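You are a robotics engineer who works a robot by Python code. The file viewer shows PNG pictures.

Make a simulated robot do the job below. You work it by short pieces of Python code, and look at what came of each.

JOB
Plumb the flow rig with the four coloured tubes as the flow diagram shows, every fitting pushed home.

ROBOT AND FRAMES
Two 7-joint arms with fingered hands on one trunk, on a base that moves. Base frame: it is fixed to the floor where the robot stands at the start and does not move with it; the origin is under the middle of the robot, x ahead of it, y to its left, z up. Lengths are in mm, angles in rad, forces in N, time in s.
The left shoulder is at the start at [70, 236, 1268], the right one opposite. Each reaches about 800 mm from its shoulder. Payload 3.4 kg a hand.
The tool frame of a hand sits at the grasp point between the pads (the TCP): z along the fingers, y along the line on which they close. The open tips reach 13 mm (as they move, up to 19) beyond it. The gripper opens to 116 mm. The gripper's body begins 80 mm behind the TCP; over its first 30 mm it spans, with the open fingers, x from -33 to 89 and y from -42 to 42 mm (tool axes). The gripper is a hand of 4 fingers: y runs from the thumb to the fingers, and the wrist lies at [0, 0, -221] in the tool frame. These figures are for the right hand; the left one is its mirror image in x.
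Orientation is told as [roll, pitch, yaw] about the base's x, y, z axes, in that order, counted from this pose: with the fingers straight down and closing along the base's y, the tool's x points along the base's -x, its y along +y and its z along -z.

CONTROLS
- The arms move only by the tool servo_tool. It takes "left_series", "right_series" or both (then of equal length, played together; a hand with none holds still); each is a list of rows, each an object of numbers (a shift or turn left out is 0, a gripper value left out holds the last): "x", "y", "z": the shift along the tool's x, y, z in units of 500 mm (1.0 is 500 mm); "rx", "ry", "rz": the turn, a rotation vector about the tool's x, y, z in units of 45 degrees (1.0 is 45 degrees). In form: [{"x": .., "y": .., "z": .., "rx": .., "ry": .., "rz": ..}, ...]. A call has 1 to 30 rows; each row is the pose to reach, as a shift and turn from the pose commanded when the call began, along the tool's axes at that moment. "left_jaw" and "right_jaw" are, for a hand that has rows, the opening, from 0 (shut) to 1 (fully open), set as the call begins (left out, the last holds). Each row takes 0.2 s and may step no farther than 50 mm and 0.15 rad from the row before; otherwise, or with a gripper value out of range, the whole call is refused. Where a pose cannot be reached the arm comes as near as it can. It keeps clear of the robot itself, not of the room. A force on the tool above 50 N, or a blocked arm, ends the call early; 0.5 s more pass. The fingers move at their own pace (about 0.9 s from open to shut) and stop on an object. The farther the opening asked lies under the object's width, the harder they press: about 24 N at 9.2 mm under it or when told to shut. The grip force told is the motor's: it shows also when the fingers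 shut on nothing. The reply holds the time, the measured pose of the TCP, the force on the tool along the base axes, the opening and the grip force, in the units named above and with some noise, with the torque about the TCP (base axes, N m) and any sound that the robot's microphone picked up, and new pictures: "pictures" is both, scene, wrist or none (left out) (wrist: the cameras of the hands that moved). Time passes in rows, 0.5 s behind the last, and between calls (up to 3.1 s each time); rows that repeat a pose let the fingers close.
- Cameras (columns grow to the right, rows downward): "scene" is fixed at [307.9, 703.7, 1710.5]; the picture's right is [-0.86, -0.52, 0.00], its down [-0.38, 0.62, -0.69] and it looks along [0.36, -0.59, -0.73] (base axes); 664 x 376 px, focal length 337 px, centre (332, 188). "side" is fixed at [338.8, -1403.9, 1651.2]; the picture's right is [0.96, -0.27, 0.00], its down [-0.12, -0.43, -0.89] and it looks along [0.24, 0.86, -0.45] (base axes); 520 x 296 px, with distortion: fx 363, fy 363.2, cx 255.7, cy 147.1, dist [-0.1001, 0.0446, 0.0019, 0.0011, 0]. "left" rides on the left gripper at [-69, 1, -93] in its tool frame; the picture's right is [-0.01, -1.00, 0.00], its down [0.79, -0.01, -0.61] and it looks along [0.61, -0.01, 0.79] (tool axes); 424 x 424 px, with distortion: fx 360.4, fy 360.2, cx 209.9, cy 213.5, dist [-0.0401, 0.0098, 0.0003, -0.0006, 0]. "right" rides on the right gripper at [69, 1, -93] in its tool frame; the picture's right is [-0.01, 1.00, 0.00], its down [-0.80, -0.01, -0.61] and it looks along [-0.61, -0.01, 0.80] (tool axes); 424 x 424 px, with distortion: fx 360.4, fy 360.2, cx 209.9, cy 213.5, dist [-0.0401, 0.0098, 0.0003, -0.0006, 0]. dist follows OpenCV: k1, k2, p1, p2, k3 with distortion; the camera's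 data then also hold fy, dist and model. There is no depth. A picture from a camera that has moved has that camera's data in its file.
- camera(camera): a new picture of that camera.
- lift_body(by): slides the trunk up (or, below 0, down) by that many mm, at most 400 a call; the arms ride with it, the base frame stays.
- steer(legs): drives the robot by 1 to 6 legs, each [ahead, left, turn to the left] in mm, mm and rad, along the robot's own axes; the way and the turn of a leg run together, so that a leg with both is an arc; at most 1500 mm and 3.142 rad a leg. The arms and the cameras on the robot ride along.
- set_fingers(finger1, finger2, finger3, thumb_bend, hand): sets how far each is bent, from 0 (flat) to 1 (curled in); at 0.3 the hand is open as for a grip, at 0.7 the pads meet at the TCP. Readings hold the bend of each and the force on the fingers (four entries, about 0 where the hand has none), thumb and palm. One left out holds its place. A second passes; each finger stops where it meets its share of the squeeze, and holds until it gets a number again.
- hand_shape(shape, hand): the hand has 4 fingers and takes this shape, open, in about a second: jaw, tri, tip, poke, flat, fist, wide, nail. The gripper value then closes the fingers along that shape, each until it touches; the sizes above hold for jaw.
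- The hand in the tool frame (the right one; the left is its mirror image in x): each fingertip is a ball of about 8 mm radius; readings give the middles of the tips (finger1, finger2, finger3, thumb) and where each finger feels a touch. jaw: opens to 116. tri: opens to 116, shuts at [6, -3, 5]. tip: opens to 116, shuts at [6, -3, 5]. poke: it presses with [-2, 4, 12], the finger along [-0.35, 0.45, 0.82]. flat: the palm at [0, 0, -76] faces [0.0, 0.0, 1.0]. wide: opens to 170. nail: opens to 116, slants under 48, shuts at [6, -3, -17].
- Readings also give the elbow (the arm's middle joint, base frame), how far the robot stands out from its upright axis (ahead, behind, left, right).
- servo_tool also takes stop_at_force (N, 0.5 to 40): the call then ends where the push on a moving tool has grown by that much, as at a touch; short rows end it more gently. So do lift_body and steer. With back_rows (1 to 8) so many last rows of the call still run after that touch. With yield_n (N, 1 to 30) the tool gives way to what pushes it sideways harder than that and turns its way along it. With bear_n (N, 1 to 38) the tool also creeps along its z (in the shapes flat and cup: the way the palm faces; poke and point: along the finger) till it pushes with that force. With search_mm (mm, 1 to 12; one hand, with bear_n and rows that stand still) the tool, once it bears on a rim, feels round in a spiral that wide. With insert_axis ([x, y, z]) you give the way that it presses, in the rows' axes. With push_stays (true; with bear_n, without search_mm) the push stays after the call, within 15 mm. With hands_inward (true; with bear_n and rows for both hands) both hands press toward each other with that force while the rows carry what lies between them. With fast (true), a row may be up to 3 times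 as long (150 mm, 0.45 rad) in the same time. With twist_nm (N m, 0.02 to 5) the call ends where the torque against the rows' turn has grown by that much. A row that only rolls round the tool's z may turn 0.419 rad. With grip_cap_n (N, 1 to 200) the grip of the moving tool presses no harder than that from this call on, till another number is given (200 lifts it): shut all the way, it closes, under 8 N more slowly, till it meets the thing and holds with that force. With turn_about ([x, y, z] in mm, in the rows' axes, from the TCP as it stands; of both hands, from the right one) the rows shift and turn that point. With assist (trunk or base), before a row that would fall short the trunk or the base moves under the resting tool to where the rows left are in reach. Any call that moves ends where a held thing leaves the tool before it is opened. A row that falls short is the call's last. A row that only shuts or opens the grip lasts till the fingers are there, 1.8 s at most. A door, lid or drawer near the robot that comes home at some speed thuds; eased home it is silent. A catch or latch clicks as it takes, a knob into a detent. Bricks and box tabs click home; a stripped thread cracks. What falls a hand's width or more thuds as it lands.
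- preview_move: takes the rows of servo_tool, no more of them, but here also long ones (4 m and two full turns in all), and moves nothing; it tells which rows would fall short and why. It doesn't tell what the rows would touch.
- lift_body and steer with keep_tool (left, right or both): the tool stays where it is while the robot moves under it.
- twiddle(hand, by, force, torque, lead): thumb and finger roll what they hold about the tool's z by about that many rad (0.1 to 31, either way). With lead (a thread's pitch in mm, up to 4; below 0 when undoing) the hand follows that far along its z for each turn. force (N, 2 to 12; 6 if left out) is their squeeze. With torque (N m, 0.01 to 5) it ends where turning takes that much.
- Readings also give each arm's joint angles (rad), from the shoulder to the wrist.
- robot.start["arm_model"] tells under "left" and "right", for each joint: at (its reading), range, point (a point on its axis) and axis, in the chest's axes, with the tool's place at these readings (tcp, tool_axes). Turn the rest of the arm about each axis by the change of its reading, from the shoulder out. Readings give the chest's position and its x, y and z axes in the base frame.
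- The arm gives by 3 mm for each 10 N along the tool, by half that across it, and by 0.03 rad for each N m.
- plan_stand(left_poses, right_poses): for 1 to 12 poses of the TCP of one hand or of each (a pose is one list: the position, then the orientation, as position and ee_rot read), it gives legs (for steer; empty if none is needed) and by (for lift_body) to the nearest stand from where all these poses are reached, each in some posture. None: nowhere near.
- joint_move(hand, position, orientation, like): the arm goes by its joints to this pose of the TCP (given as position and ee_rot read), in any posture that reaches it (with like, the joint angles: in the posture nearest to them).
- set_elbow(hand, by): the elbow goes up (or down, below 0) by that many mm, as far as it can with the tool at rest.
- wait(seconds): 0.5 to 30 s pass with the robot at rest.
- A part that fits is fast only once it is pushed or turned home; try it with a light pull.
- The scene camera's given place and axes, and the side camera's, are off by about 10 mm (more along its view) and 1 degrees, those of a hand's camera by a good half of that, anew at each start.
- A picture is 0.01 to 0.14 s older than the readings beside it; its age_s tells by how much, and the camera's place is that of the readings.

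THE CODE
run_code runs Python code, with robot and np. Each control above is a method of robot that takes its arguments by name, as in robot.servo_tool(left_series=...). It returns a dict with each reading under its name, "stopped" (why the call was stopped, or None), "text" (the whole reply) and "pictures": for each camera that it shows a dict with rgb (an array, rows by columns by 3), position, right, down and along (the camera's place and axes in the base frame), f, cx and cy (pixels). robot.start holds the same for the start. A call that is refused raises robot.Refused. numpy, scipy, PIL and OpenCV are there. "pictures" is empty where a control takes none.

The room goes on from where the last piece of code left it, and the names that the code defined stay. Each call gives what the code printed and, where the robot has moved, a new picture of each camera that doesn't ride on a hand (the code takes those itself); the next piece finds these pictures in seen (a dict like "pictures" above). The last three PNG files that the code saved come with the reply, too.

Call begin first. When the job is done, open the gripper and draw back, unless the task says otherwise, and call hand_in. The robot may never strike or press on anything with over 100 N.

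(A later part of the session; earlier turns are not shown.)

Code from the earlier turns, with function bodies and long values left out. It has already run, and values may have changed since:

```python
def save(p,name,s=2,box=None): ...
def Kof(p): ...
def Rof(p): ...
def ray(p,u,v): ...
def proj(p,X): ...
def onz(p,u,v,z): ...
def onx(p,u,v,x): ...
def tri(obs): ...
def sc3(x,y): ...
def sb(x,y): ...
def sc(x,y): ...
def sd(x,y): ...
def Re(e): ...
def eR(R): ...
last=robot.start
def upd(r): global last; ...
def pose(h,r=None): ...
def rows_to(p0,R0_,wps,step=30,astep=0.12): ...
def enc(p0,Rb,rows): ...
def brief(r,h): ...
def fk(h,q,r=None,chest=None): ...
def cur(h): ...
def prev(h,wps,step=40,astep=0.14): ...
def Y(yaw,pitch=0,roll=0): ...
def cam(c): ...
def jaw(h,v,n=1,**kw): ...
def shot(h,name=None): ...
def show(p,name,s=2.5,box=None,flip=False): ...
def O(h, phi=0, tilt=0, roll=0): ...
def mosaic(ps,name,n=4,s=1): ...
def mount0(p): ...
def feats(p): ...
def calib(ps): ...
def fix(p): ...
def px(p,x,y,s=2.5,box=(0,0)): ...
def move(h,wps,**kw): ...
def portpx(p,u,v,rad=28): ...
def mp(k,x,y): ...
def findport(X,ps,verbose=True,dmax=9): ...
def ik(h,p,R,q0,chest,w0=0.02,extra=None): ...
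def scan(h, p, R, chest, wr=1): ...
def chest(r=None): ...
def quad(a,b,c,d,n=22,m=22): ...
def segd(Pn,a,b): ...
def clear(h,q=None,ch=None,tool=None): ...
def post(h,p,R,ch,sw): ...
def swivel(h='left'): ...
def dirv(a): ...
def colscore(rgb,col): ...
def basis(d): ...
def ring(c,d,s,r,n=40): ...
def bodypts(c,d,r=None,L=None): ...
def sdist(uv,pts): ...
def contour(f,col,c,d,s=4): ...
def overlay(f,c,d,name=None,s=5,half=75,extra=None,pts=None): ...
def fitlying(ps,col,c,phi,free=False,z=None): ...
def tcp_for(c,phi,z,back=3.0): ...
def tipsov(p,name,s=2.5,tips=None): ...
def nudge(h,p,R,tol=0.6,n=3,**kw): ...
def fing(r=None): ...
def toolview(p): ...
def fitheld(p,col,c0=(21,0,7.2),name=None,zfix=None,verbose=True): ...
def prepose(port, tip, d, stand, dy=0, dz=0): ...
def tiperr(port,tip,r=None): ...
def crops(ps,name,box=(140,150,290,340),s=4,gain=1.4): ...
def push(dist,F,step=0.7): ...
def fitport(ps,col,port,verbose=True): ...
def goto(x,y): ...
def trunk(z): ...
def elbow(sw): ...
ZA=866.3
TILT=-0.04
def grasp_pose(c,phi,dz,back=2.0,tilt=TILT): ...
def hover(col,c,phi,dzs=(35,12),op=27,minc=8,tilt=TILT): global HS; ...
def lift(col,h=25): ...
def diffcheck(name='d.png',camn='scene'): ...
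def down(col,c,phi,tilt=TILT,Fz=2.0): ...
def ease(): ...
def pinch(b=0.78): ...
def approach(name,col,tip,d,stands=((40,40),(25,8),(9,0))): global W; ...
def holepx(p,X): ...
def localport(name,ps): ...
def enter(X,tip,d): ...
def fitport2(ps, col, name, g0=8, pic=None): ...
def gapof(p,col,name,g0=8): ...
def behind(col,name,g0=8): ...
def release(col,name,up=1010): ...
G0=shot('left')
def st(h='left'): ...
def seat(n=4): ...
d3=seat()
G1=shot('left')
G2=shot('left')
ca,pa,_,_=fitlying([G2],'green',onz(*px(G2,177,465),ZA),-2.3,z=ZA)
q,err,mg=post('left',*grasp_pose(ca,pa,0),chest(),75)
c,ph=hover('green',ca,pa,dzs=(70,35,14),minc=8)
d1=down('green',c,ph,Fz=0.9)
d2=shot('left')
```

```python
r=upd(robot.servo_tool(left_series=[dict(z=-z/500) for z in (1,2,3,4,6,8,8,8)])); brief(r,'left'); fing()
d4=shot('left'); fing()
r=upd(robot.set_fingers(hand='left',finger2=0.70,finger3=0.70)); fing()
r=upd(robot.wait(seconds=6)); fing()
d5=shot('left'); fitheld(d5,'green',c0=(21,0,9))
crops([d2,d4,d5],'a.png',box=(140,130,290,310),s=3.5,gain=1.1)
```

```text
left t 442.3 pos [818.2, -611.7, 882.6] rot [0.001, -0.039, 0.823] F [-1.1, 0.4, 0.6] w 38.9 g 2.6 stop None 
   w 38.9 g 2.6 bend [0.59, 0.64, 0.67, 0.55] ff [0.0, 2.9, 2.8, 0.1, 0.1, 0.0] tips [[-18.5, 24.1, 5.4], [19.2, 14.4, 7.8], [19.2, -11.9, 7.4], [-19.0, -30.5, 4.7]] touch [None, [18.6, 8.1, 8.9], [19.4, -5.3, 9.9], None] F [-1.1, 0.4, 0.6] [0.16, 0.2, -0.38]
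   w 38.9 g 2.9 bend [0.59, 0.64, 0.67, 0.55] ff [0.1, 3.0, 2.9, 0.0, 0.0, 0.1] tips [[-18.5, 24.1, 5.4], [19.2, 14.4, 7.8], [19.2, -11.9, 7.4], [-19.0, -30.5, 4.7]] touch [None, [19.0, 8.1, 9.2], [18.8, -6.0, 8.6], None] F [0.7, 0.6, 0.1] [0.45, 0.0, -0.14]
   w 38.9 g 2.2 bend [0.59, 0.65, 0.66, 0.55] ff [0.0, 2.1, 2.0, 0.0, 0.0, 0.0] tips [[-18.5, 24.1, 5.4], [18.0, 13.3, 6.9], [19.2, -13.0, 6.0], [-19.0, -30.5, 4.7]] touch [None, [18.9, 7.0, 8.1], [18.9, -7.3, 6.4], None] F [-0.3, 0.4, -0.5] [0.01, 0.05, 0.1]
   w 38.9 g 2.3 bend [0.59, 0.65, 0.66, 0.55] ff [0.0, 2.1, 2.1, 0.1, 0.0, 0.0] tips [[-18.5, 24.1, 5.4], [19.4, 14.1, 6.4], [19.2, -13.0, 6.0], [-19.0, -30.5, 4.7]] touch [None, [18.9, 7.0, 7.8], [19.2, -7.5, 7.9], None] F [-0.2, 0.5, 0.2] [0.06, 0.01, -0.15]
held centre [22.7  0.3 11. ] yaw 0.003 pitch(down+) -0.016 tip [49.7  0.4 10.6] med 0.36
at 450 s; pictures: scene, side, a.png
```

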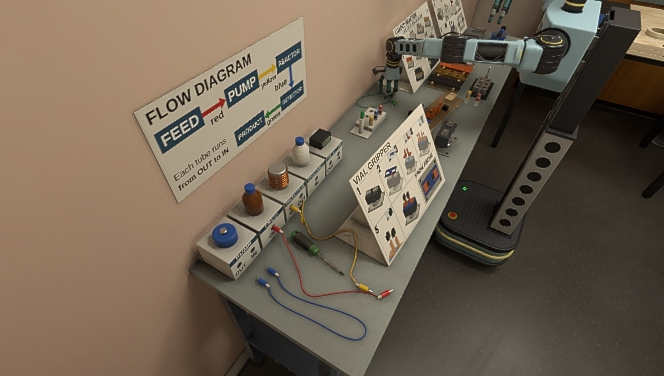

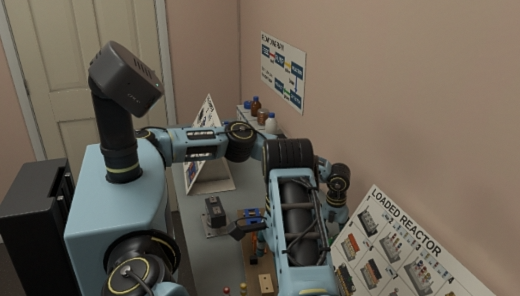

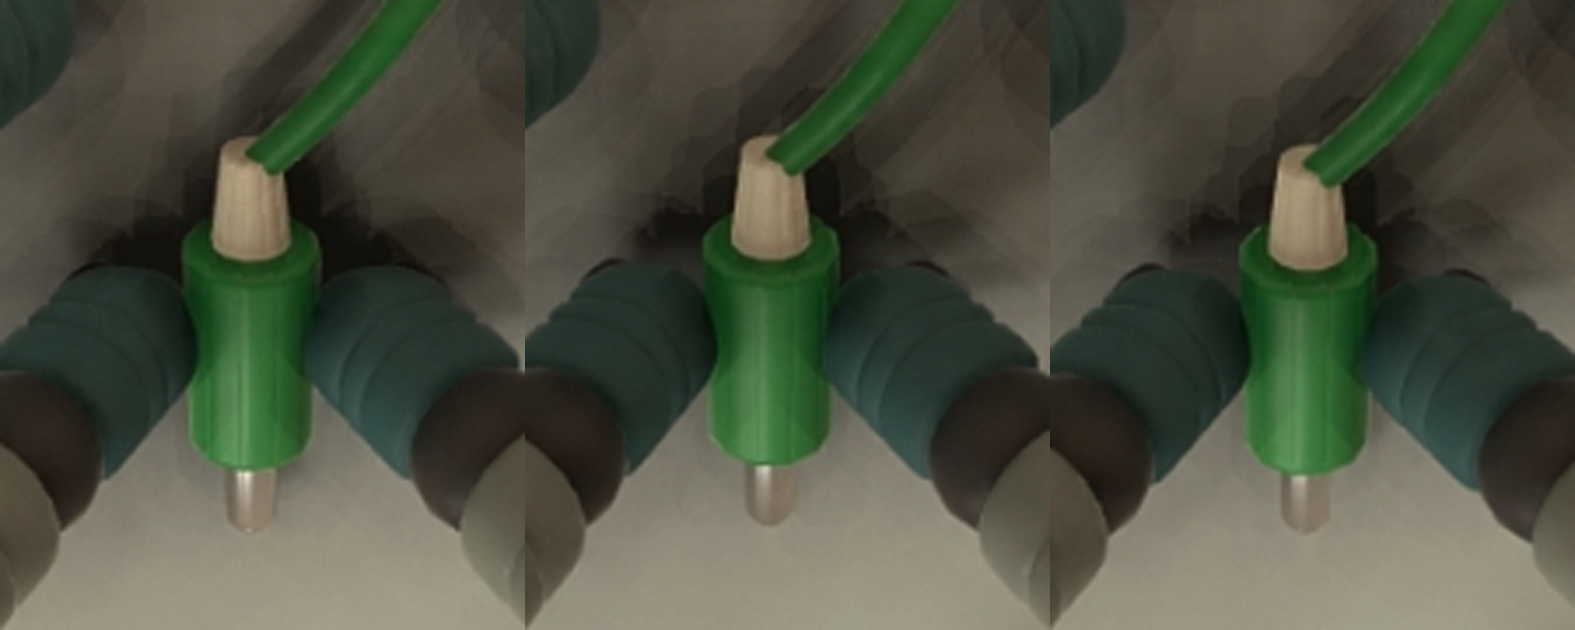

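```python
ims=[d5]
for b in (0.72,0.74,0.77):
    r=upd(robot.set_fingers(hand='left',finger2=b,finger3=b)); fing()
    s=shot('left'); ims.append(s); fitheld(s,'green',c0=(21,0,8))
crops(ims,'a.png',box=(150,130,280,310),s=3,gain=1.1)
```

```text
w 38.9 g 5.7 bend [0.59, 0.65, 0.68, 0.55] ff [0.0, 4.9, 5.2, 0.1, 0.1, 0.1] tips [[-18.5, 24.1, 5.4], [19.4, 14.1, 6.4], [18.8, -11.5, 5.6], [-19.0, -30.5, 4.7]] touch [None, [18.6, 7.5, 7.9], [19.0, -5.9, 5.9], None] F [-0.2, -0.3, 0.7] [0.02, -0.02, 0.05]
held centre [22.7  1.4 10.3] yaw 0.007 pitch(down+) -0.009 tip [49.7  1.6 10.1] med 0.38
   w 38.9 g 6.5 bend [0.59, 0.65, 0.68, 0.55] ff [0.0, 6.4, 6.7, 0.1, 0.0, 0.1] tips [[-18.5, 24.1, 5.4], [19.4, 14.1, 6.4], [18.4, -10.1, 4.6], [-19.0, -30.5, 4.7]] touch [None, [19.5, 8.9, 7.7], [19.0, -5.3, 5.8], None] F [0.4, -0.4, 0.2] [0.02, -0.02, 0.07]
held centre [22.1  2.   9.2] yaw 0.002 pitch(down+) 0.012 tip [49.1  2.   9.6] med 0.36
   w 38.9 g 7.3 bend [0.59, 0.65, 0.69, 0.55] ff [0.0, 7.1, 7.1, 0.0, 0.0, 0.0] tips [[-18.5, 24.1, 5.4], [19.4, 14.1, 6.4], [19.5, -10.2, 4.1], [-19.0, -30.5, 4.7]] touch [None, [19.0, 9.5, 7.5], [19.6, -5.4, 5.0], None] F [-0.2, 0.7, -0.4] [-0.12, -0.13, 0.05]
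held centre [22.1  2.3  9.2] yaw 0.002 pitch(down+) 0.001 tip [49.1  2.3  9.3] med 0.39
at 454 s; pictures: scene, side, a.png
```

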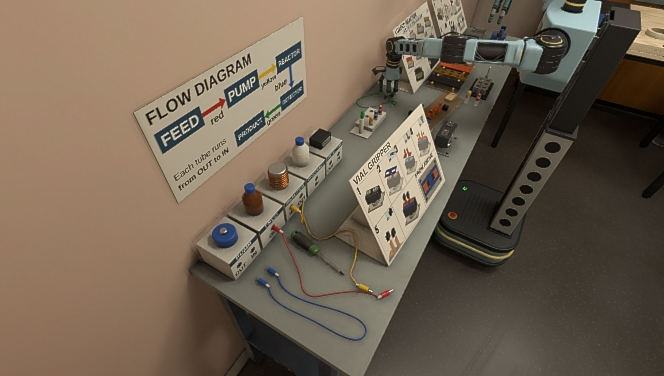

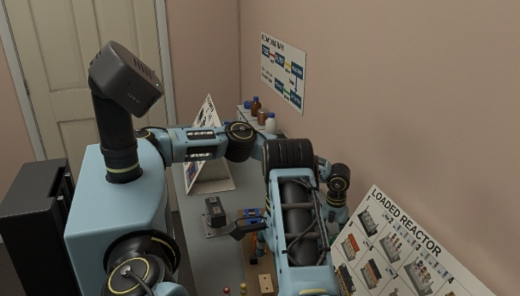

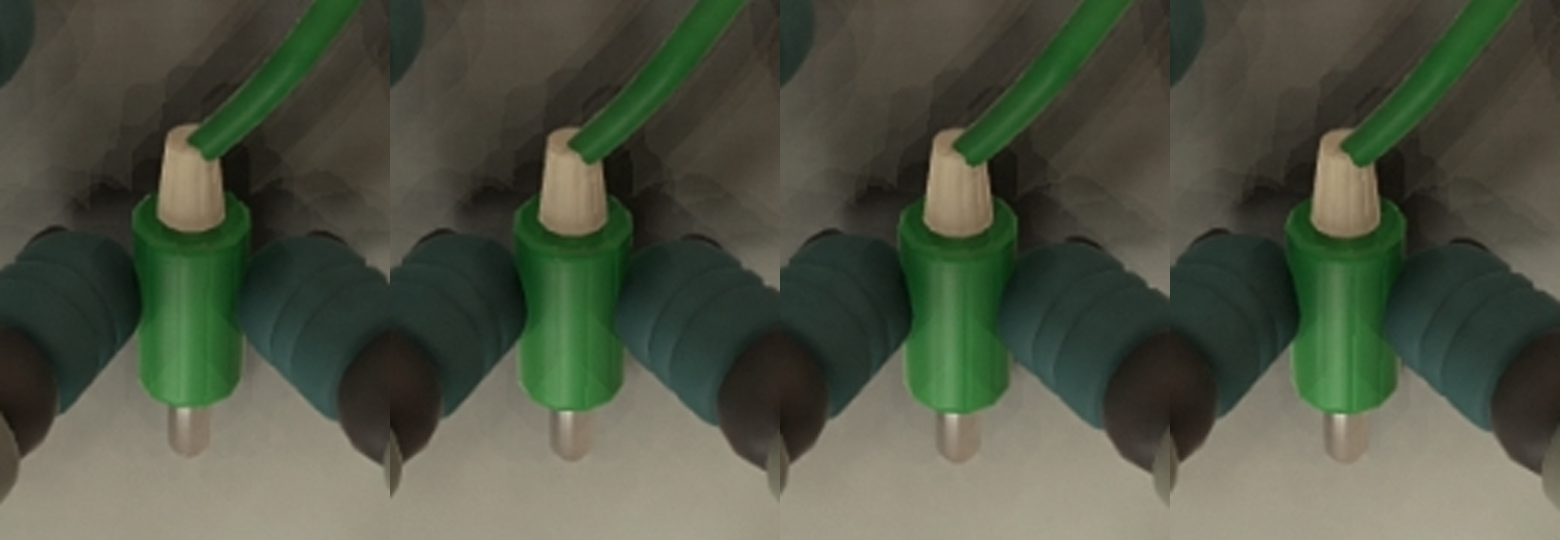

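```python
r=upd(robot.wait(seconds=5)); fing()
def ok(): return (not last['stopped']) and min(last['left_finger forces'][1:3])>5
R=O('left',-2.2,TILT)
r=move('left',[([812,-605,950],O('left',ph,TILT)),([800,-590,1050],R)],step=12); fing(); st()
if ok(): r=move('left',[([785,-585,1130],O('left',-1.8,TILT))],step=12); fing(); st()
d6=shot('left')
if ok(): r=trunk(1330); fing()
d7=shot('left'); mosaic([d6,d7],'a.png',2,1.6)
save(cam('scene'),'b.png',6,(340,0,480,150))
```

```text
w 38.9 g 6.7 bend [0.59, 0.65, 0.69, 0.55] ff [0.0, 7.1, 7.1, 0.0, 0.1, 0.0] tips [[-18.5, 24.1, 5.4], [19.4, 14.1, 6.4], [19.5, -10.2, 4.1], [-19.0, -30.5, 4.7]] touch [None, [19.3, 8.3, 8.0], [18.9, -4.7, 4.6], None] F [1.2, 0.4, -0.5] [0.0, -0.04, -0.03]
left t 462.9 pos [801.4, -590.1, 1049.3] rot [-0.003, -0.041, 0.938] F [-0.1, 1.0, 0.7] w 38.9 g 7.4 stop None 
   w 38.9 g 7.4 bend [0.59, 0.65, 0.69, 0.55] ff [0.1, 6.8, 7.1, 0.0, 0.1, 0.1] tips [[-18.5, 24.1, 5.4], [19.4, 14.1, 6.4], [19.5, -10.2, 4.1], [-19.0, -30.5, 4.7]] touch [None, [18.7, 8.9, 8.6], [19.4, -3.5, 6.0], None] F [-0.1, 1.0, 0.7] None
   q [1.817, 0.459, -1.861, 1.126, -1.337, 1.501, -0.014] sw 74 chest z 1228.7 {'easel2': ('hand', 85), 'wall': ('cam', 54)}
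left t 464.8 pos [782.0, -584.5, 1131.1] rot [0.004, -0.039, 1.343] F [-0.8, -0.5, -0.4] w 38.9 g 7.2 stop None 
   w 38.9 g 7.2 bend [0.59, 0.65, 0.69, 0.55] ff [0.1, 6.9, 7.0, 0.0, 0.1, 0.0] tips [[-18.5, 24.1, 5.4], [19.4, 14.1, 6.4], [19.5, -10.2, 4.1], [-19.0, -30.5, 4.7]] touch [None, [18.4, 9.9, 7.9], [18.8, -4.2, 5.2], None] F [-0.8, -0.5, -0.4] None
   q [1.976, 0.466, -1.861, 1.126, -1.243, 1.655, 0.379] sw 74 chest z 1228.3 {'easel2': ('hand', 127), 'wall': ('wrist', 79)}
chest [213.9, -781.8, 1330.6] None
   w 38.9 g 7.1 bend [0.59, 0.65, 0.69, 0.55] ff [0.0, 6.8, 7.0, 0.1, 0.0, 0.0] tips [[-18.5, 24.1, 5.4], [19.4, 14.1, 6.4], [19.5, -10.2, 4.1], [-19.0, -30.5, 4.7]] touch [None, [18.5, 7.9, 8.8], [19.4, -4.2, 5.3], None] F [-0.6, 0.1, 0.1] None
at 468 s; pictures: scene, side, a.png, b.png
```

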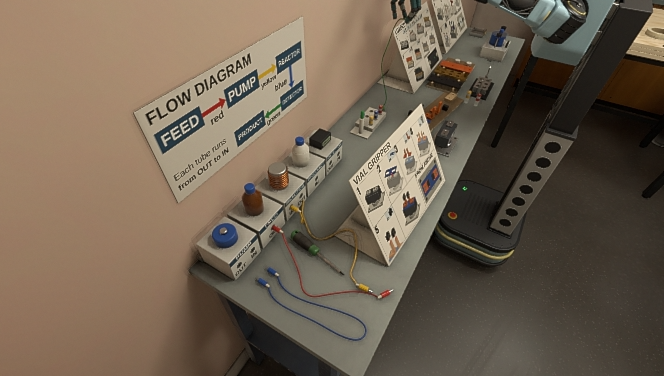

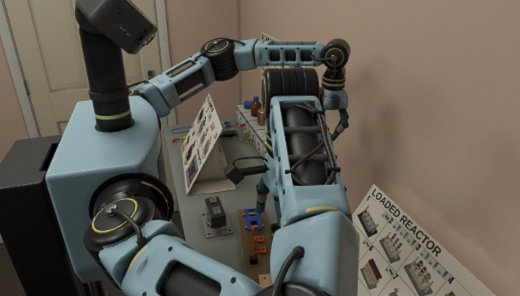

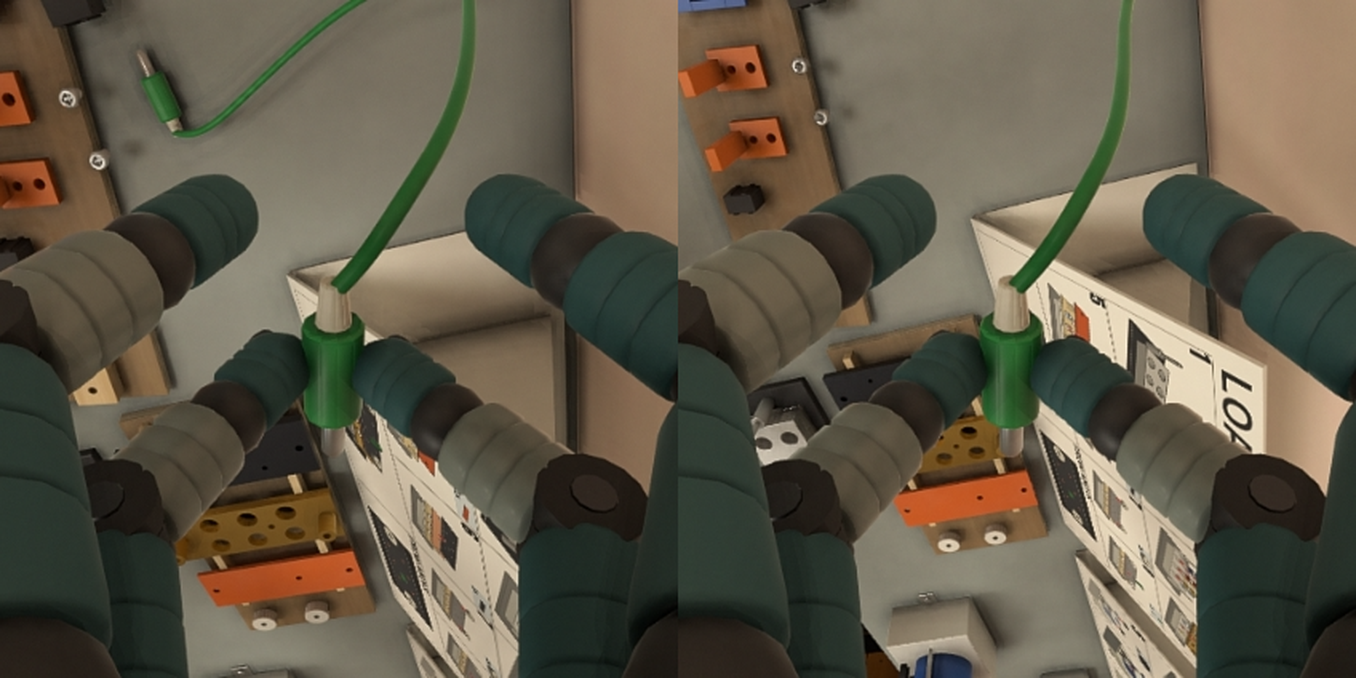

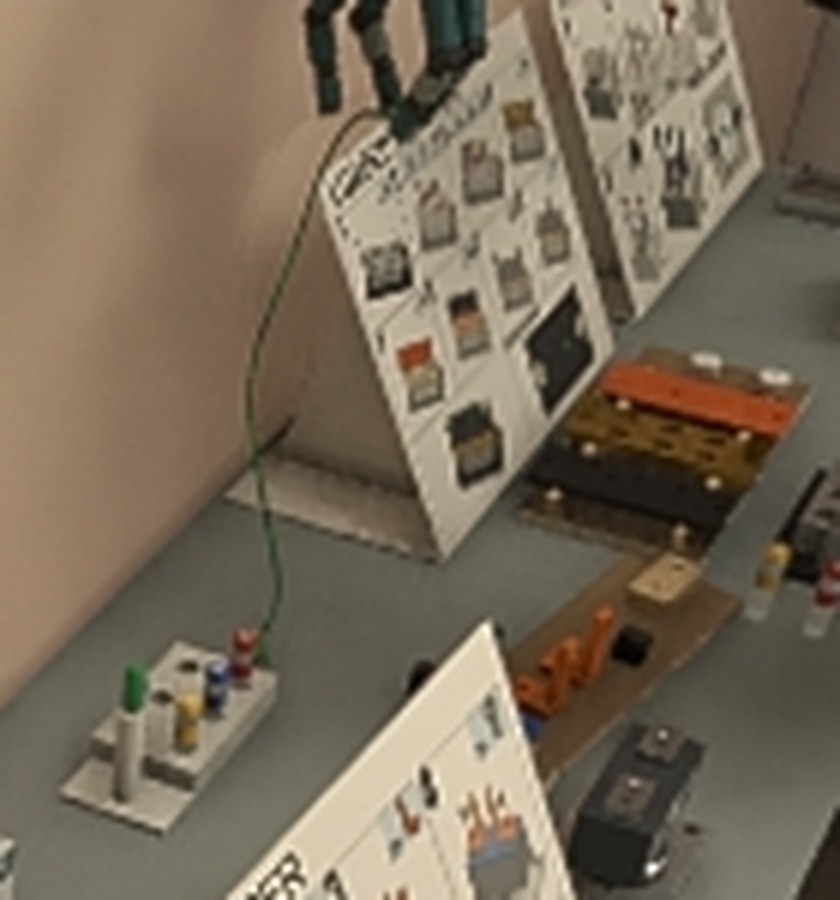

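```python
elbow(62)
R=O('left',-1.8,TILT)
r=move('left',[([778,-628,1250],R),([775,-628,1290],R)],step=8); fing(); st()
s1=cam('scene')
if ok(): r=trunk(1425); fing()
if ok(): r=move('left',[([740,-620,1420],R)],step=8,hold=4); fing(); st()
s2=cam('scene'); crops([s1,s2],'a.png',box=(340,0,460,150),s=6,gain=1.1)
```

```text
left t 473.8 pos [776.0, -628.4, 1289.5] rot [-0.002, -0.035, 1.35] F [0.9, 0.2, -0.1] w 38.9 g 6.5 stop None 
   w 38.9 g 6.5 bend [0.59, 0.65, 0.69, 0.55] ff [0.0, 6.7, 6.9, 0.0, 0.1, 0.0] tips [[-18.5, 24.1, 5.4], [19.4, 14.1, 6.4], [19.5, -10.2, 4.1], [-19.0, -30.5, 4.7]] touch [None, [18.8, 9.1, 8.2], [18.8, -4.2, 4.2], None] F [0.9, 0.2, -0.1] None
   q [2.122, 0.316, -1.965, 1.018, -1.058, 1.693, 0.394] sw 64 chest z 1332.5 {'wall': ('wrist', 87)}
chest [214.0, -780.5, 1423.0] None
   w 38.9 g 6.8 bend [0.59, 0.65, 0.69, 0.55] ff [0.0, 6.6, 6.9, 0.0, 0.0, 0.0] tips [[-18.5, 24.1, 5.4], [19.4, 14.1, 6.4], [19.5, -10.2, 4.1], [-19.0, -30.5, 4.7]] touch [None, [18.6, 8.5, 7.8], [19.3, -4.1, 4.8], None] F [0.6, 0.0, -0.9] None
left t 477.9 pos [738.4, -620.9, 1420.4] rot [-0.002, -0.037, 1.343] F [-0.9, 0.4, -0.9] w 38.9 g 6.8 stop None 
   w 38.9 g 6.8 bend [0.59, 0.65, 0.69, 0.55] ff [0.1, 6.7, 6.8, 0.0, 0.0, 0.1] tips [[-18.5, 24.1, 5.4], [19.4, 14.1, 6.4], [19.5, -10.2, 4.1], [-19.0, -30.5, 4.7]] touch [None, [18.6, 8.9, 8.1], [19.0, -3.4, 5.6], None] F [-0.9, 0.4, -0.9] [-0.25, -0.01, -0.25]
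   q [2.246, 0.401, -1.96, 1.169, -1.005, 1.745, 0.449] sw 64 chest z 1423.1 {'wall': ('wrist', 124)}
at 478 s; pictures: scene, side, a.png
```

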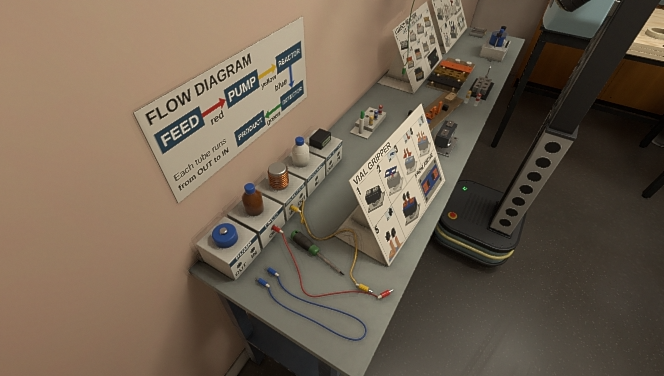

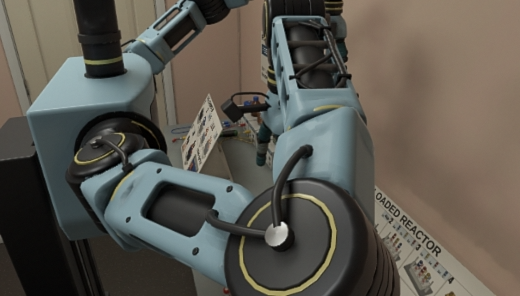

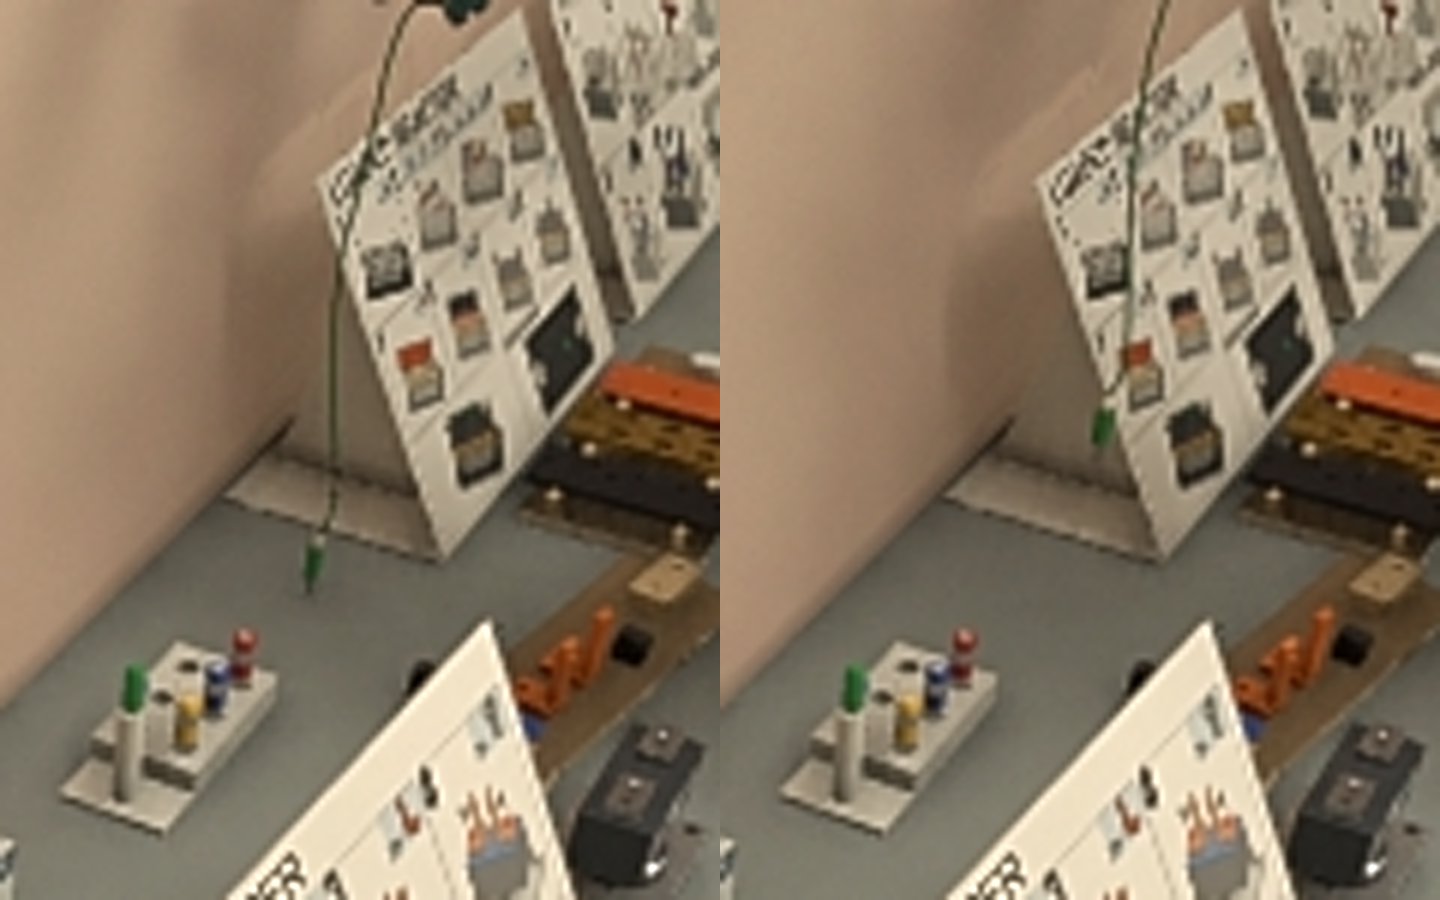

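```python
R=O('left',-1.7,TILT)
r=move('left',[([678,-615,1425],R)],step=8,hold=3); fing(); st()
if ok():
    r=goto(205,-520); fing()
s1=cam('scene')
if ok():
    r=upd(robot.wait(seconds=1)); r=goto(205,-390); fing()
r=upd(robot.wait(seconds=2))
s2=cam('scene'); crops([s1,s2],'a.png',box=(320,0,440,200),s=5,gain=1.1); st()
```

```text
left t 480.7 pos [677.5, -614.0, 1425.0] rot [0.002, -0.042, 1.437] F [-0.2, 0.1, 0.7] w 38.9 g 6.8 stop None 
   w 38.9 g 6.8 bend [0.59, 0.65, 0.69, 0.55] ff [0.0, 6.7, 6.8, 0.0, 0.1, 0.0] tips [[-18.5, 24.1, 5.4], [19.4, 14.1, 6.4], [19.5, -10.2, 4.1], [-19.0, -30.5, 4.7]] touch [None, [19.3, 9.2, 8.6], [18.8, -5.4, 5.2], None] F [-0.2, 0.1, 0.7] [-0.36, 0.08, -0.38]
   q [2.358, 0.569, -1.944, 1.501, -0.969, 1.735, 0.7] sw 66 chest z 1422.8 {}
base [206.5, -646.9, 0.002] L [677.8, -487.6, 1425.6] stopped in leg 1: the robot was blocked (the scanner: something stands in the base's way); the commanded pose is now the measured one
   w 38.9 g 6.9 bend [0.59, 0.65, 0.69, 0.55] ff [0.0, 6.6, 6.9, 0.1, 0.0, 0.0] tips [[-18.5, 24.1, 5.4], [19.4, 14.1, 6.4], [19.5, -10.2, 4.1], [-19.0, -30.5, 4.7]] touch [None, [19.4, 9.1, 7.6], [19.3, -4.3, 6.1], None] F [0.2, 0.4, -0.9] None
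   q [2.356, 0.567, -1.944, 1.499, -0.969, 1.735, 0.7] sw 66 chest z 1423.4 {}
at 489 s; pictures: scene, side, a.png
```

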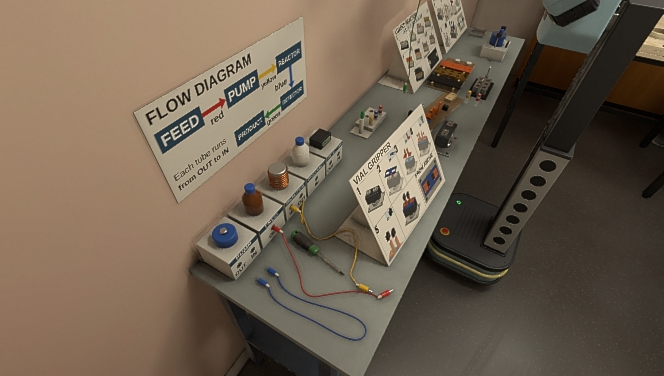

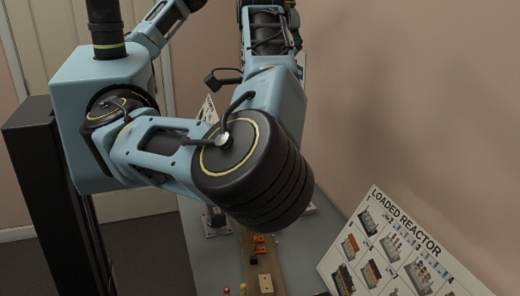

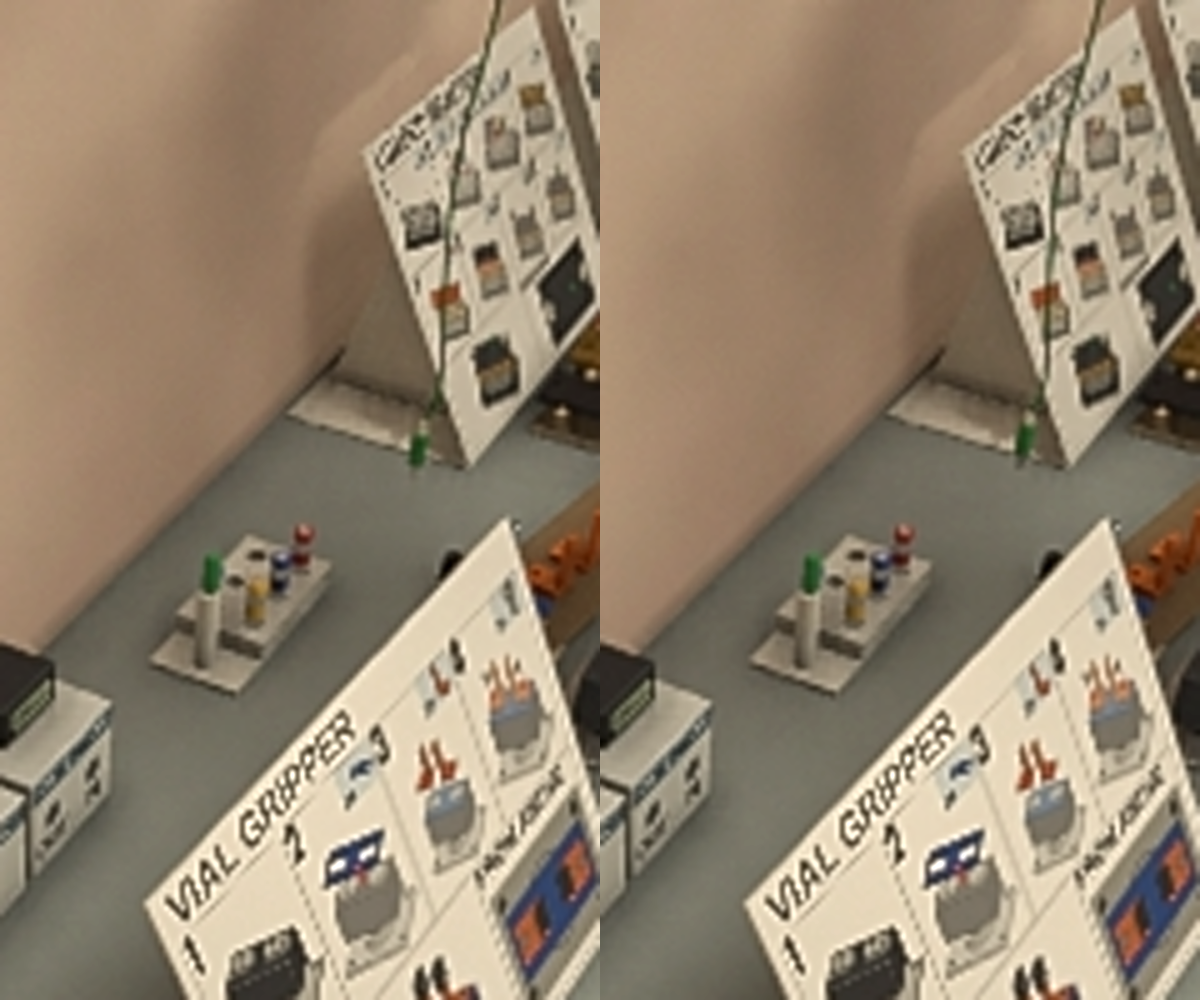

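```python
r=goto(170,-647); fing()
if ok(): r=move('left',[([675,-487,1425],O('left',-1.7,TILT))],step=8); fing()
if ok(): r=goto(170,-390); fing()
r=upd(robot.wait(seconds=2)); st()
s2=cam('scene'); crops([s2],'a.png',box=(300,0,440,200),s=5,gain=1.1)
```

```text
base [171.1, -649.9, 0.001] L [645.1, -490.8, 1424.5] None
   w 38.9 g 7.0 bend [0.59, 0.65, 0.69, 0.55] ff [0.1, 6.7, 6.9, 0.0, 0.0, 0.0] tips [[-18.5, 24.1, 5.4], [19.4, 14.1, 6.4], [19.5, -10.2, 4.1], [-19.0, -30.5, 4.7]] touch [None, [18.4, 9.0, 7.5], [19.0, -3.7, 5.8], None] F [0.7, 0.6, -0.6] None
left t 494.0 pos [673.5, -484.7, 1424.9] rot [-0.005, -0.04, 1.443] F [-0.5, -0.2, -0.9] w 38.9 g 7.1 stop None 
   w 38.9 g 7.1 bend [0.59, 0.65, 0.69, 0.55] ff [0.0, 6.8, 6.8, 0.0, 0.0, 0.1] tips [[-18.5, 24.1, 5.4], [19.4, 14.1, 6.4], [19.5, -10.2, 4.1], [-19.0, -30.5, 4.7]] touch [None, [18.6, 8.7, 8.2], [18.5, -3.5, 6.4], None] F [-0.5, -0.2, -0.9] None
base [172.5, -389.9, 0.004] L [669.9, -220.3, 1425.2] None
   w 38.9 g 6.3 bend [0.59, 0.65, 0.69, 0.55] ff [0.0, 6.7, 6.9, 0.0, 0.1, 0.1] tips [[-18.5, 24.1, 5.4], [19.4, 14.1, 6.4], [19.5, -10.2, 4.1], [-19.0, -30.5, 4.7]] touch [None, [18.6, 9.6, 7.7], [19.5, -3.8, 5.7], None] F [0.3, 0.5, -0.5] None
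   q [2.306, 0.51, -1.951, 1.354, -0.998, 1.742, 0.632] sw 66 chest z 1423.8 {}
at 498 s; pictures: scene, side, a.png
```

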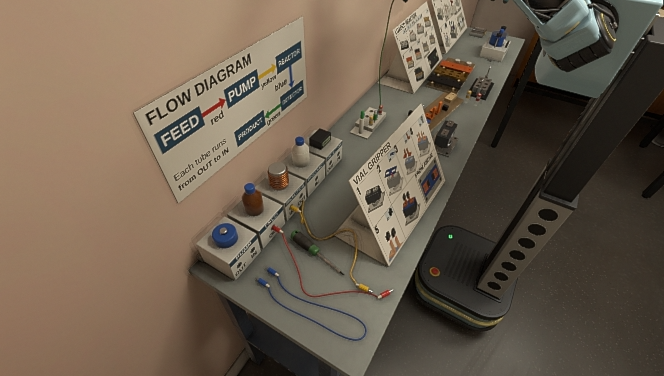

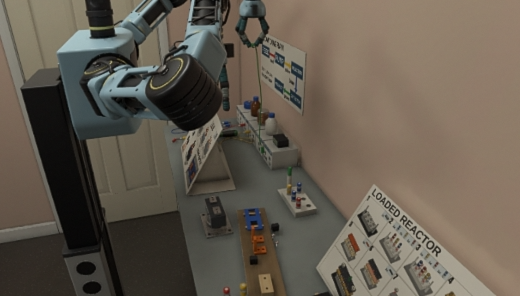

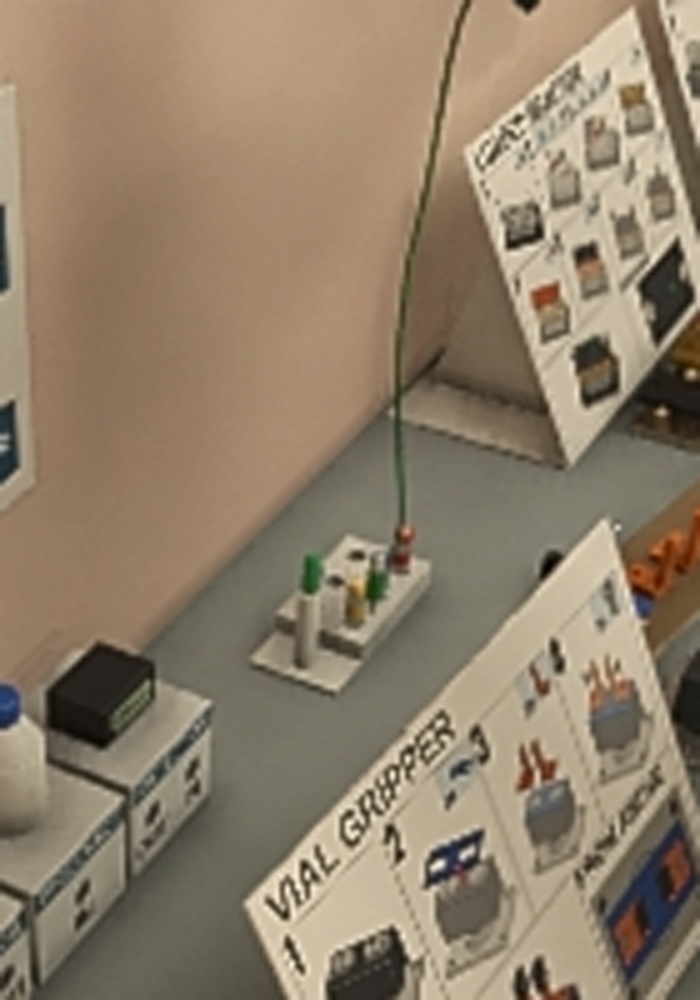

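```python
r=upd(robot.steer(legs=[[10,130,0]],keep_tool='left')); print(r['robot x, y, heading'],r['left_position'],r['stopped']); fing()
if ok(): r=trunk(1340); fing(); st()
R=O('left',-1.65,TILT)
if ok(): r=move('left',[([668,-225,1300],R)],step=8,hold=3); fing()
s1=cam('side'); t1=cam('scene')
if ok(): r=move('left',[([670,-190,1270],R),([675,-130,1220],R),([680,-70,1160],R)],step=8,hold=1); fing(); st()
s2=cam('side'); d8=shot('left')
crops([s1,s2],'a.png',box=(210,30,320,220),s=5,gain=1.2); show(d8,'b.png',2)
```

```text
[180.4, -260.5, 0.004] [670.8, -222.7, 1425.0] None
   w 38.9 g 6.7 bend [0.59, 0.65, 0.69, 0.55] ff [0.1, 6.8, 6.8, 0.0, 0.0, 0.0] tips [[-18.5, 24.1, 5.4], [19.4, 14.1, 6.4], [19.5, -10.2, 4.1], [-19.0, -30.5, 4.7]] touch [None, [18.8, 8.6, 8.2], [19.7, -4.5, 5.9], None] F [-0.5, 0.5, -1.0] None
chest [183.4, -263.2, 1340.9] None
   w 38.9 g 6.6 bend [0.59, 0.65, 0.69, 0.55] ff [0.0, 6.7, 6.8, 0.0, 0.1, 0.0] tips [[-18.5, 24.1, 5.4], [19.4, 14.1, 6.4], [19.5, -10.2, 4.1], [-19.0, -30.5, 4.7]] touch [None, [19.2, 9.3, 8.2], [19.0, -4.4, 6.1], None] F [0.0, -0.4, 0.1] None
   q [2.248, 0.162, -1.861, 1.15, -0.934, 1.731, 0.799] sw 59 chest z 1340.9 {}
left t 508.7 pos [668.1, -223.3, 1300.1] rot [-0.002, -0.044, 1.491] F [-1.0, 0.2, 0.0] w 38.9 g 6.4 stop None 
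   w 38.9 g 6.4 bend [0.59, 0.65, 0.69, 0.55] ff [0.0, 6.7, 6.7, 0.0, 0.0, 0.0] tips [[-18.5, 24.1, 5.4], [19.4, 14.1, 6.4], [19.5, -10.2, 4.1], [-19.0, -30.5, 4.7]] touch [None, [19.1, 9.3, 7.8], [19.4, -4.0, 5.9], None] F [-1.0, 0.2, 0.0] [-0.36, -0.33, -0.78]
left t 514.7 pos [680.1, -70.0, 1158.2] rot [0.006, -0.038, 1.488] F [-0.9, -0.9, 0.6] w 38.9 g 7.3 stop None 
   w 38.9 g 7.3 bend [0.59, 0.65, 0.69, 0.55] ff [0.1, 6.5, 6.7, 0.0, 0.0, 0.0] tips [[-18.5, 24.1, 5.4], [19.4, 14.1, 6.4], [19.5, -10.2, 4.1], [-19.0, -30.5, 4.7]] touch [None, [18.3, 9.2, 8.0], [18.9, -3.7, 5.9], None] F [-0.9, -0.9, 0.6] None
   q [2.082, 0.654, -2.114, 1.655, -1.208, 1.37, 0.761] sw 65 chest z 1340.3 {}
at 515 s; pictures: scene, side, a.png, b.png
```

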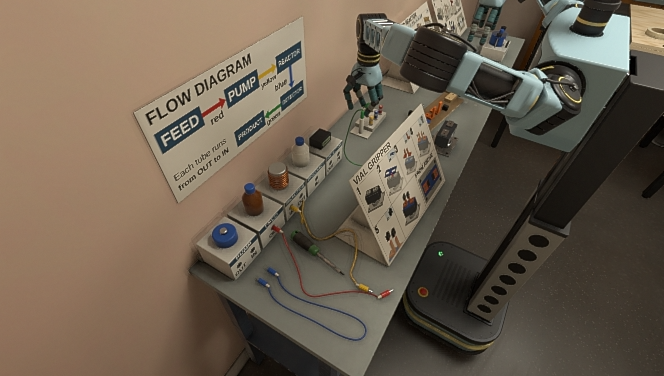

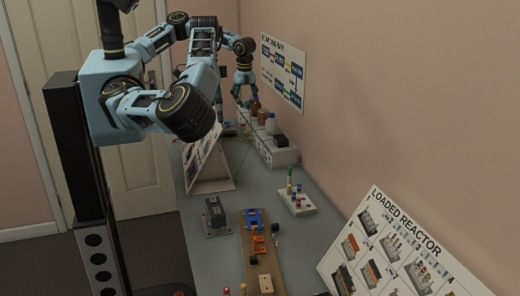

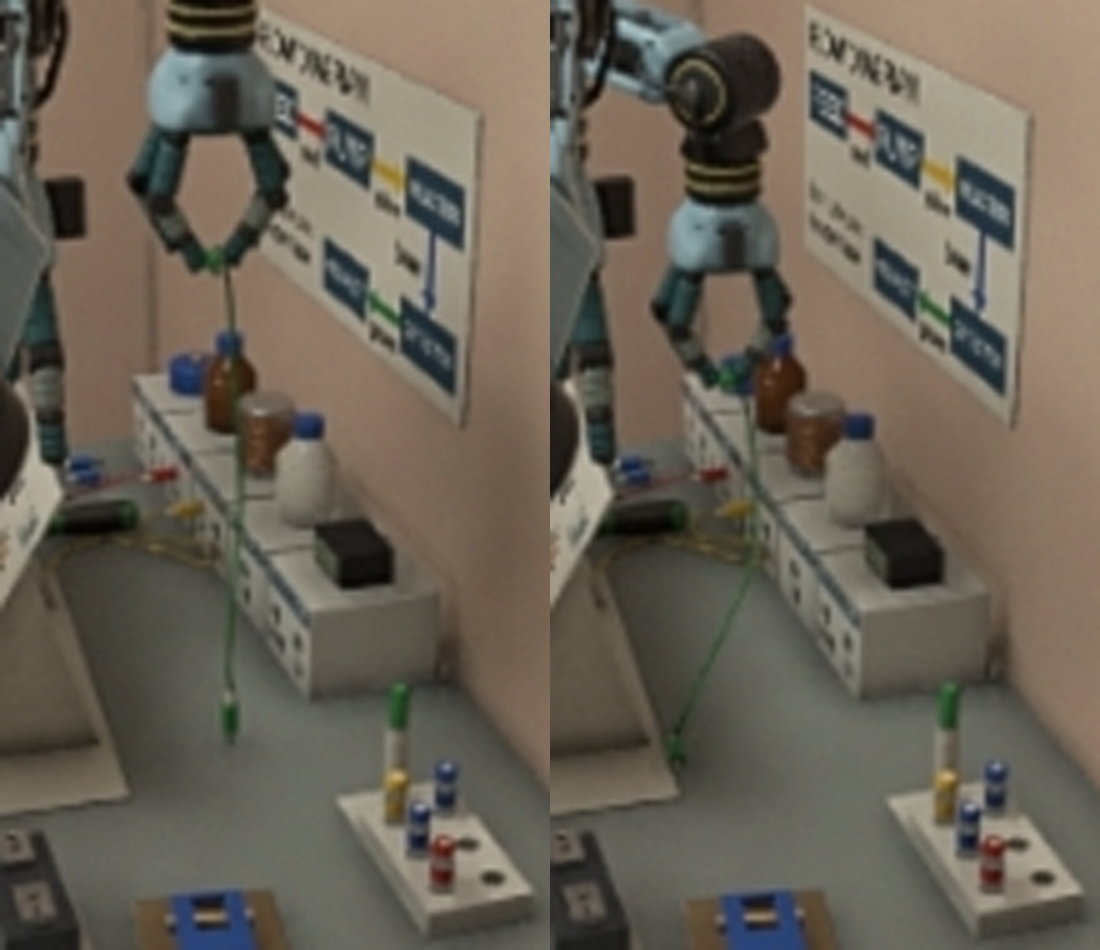

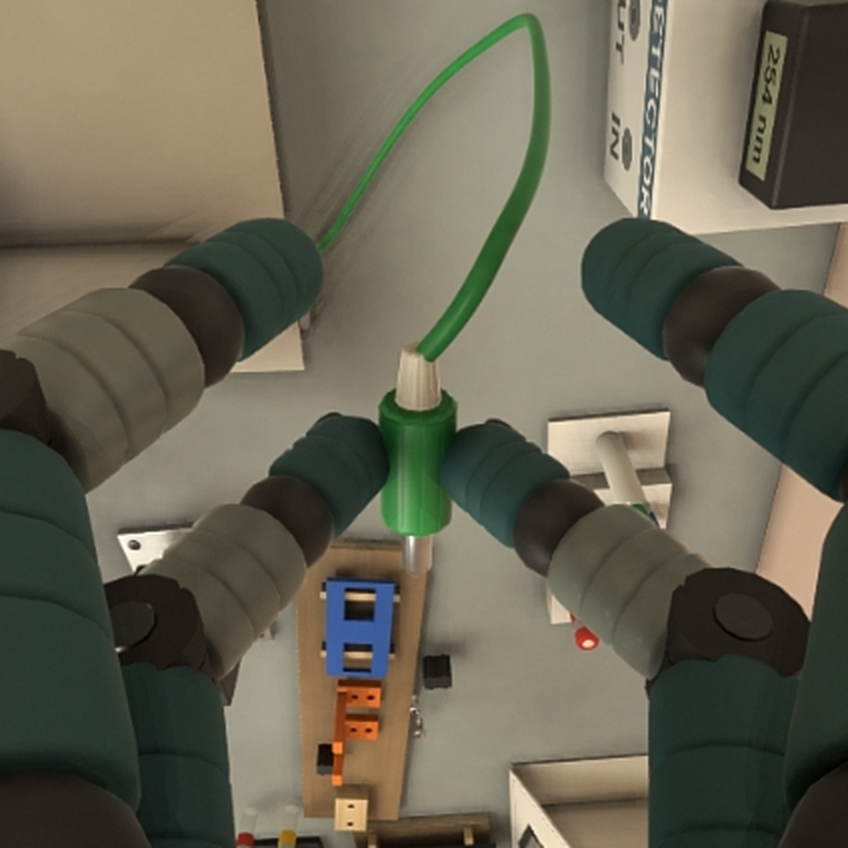

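```python
R=O('left',-1.65,TILT)
r=move('left',[([680,-140,1260],R),([685,-165,1330],R)],step=10); fing()
if ok(): r=move('left',[([715,-150,1330],O('left',0,TILT))],step=10,astep=0.08,hold=6); fing(); st()
s1=cam('side')
R=O('left',0,TILT)
if ok(): r=move('left',[([715,-150,1295],R),([715,-115,1265],R),([712,-60,1210],R)],step=8,hold=1); fing(); st()
s2=cam('side'); t2=cam('scene')
crops([s1,s2],'a.png',box=(210,30,320,220),s=5,gain=1.2); crops([t2],'b.png',box=(280,60,420,240),s=5,gain=1.1)
```

```text
left t 520.1 pos [686.2, -166.4, 1332.6] rot [-0.006, -0.04, 1.498] F [-0.2, 0.1, -0.9] w 38.9 g 6.6 stop None 
   w 38.9 g 6.6 bend [0.59, 0.65, 0.69, 0.55] ff [0.0, 6.6, 6.2, 0.1, 0.0, 0.2] tips [[-18.5, 24.1, 5.4], [19.4, 14.1, 6.4], [19.5, -10.2, 4.1], [-19.0, -30.5, 4.7]] touch [None, [19.0, 8.8, 8.3], [19.1, -4.7, 5.8], None] F [-0.2, 0.1, -0.9] None
left t 525.5 pos [713.7, -148.9, 1328.9] rot [0.005, -0.039, 3.136] F [0.4, -1.5, -1.4] w 38.9 g 5.9 stop None 
   w 38.9 g 5.9 bend [0.59, 0.65, 0.69, 0.55] ff [0.1, 6.1, 5.6, 0.1, 0.0, 0.0] tips [[-18.5, 24.1, 5.4], [19.4, 14.1, 6.4], [19.5, -10.2, 4.1], [-19.0, -30.5, 4.7]] touch [None, [19.1, 8.1, 8.1], [19.6, -5.5, 6.9], None] F [0.4, -1.5, -1.4] [-0.23, -0.24, -0.56]
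   q [2.283, 0.229, -2.133, 1.042, -0.78, 1.677, 2.206] sw 52 chest z 1341.3 {}
left t 530.2 pos [709.9, -59.6, 1211.2] rot [-0.002, -0.043, -3.137] F [-0.3, 0.1, -0.4] w 38.9 g 6.2 stop None 
   w 38.9 g 6.2 bend [0.59, 0.66, 0.69, 0.55] ff [0.1, 6.1, 5.7, 0.0, 0.0, 0.0] tips [[-18.5, 24.1, 5.4], [19.4, 14.1, 6.4], [19.5, -10.2, 4.1], [-19.0, -30.5, 4.7]] touch [None, [19.1, 7.2, 8.6], [18.6, -4.3, 7.2], None] F [-0.3, 0.1, -0.4] None
   q [2.173, 0.55, -2.196, 1.401, -0.997, 1.447, 2.208] sw 59 chest z 1340.9 {}
at 530 s; pictures: scene, side, a.png, b.png
```

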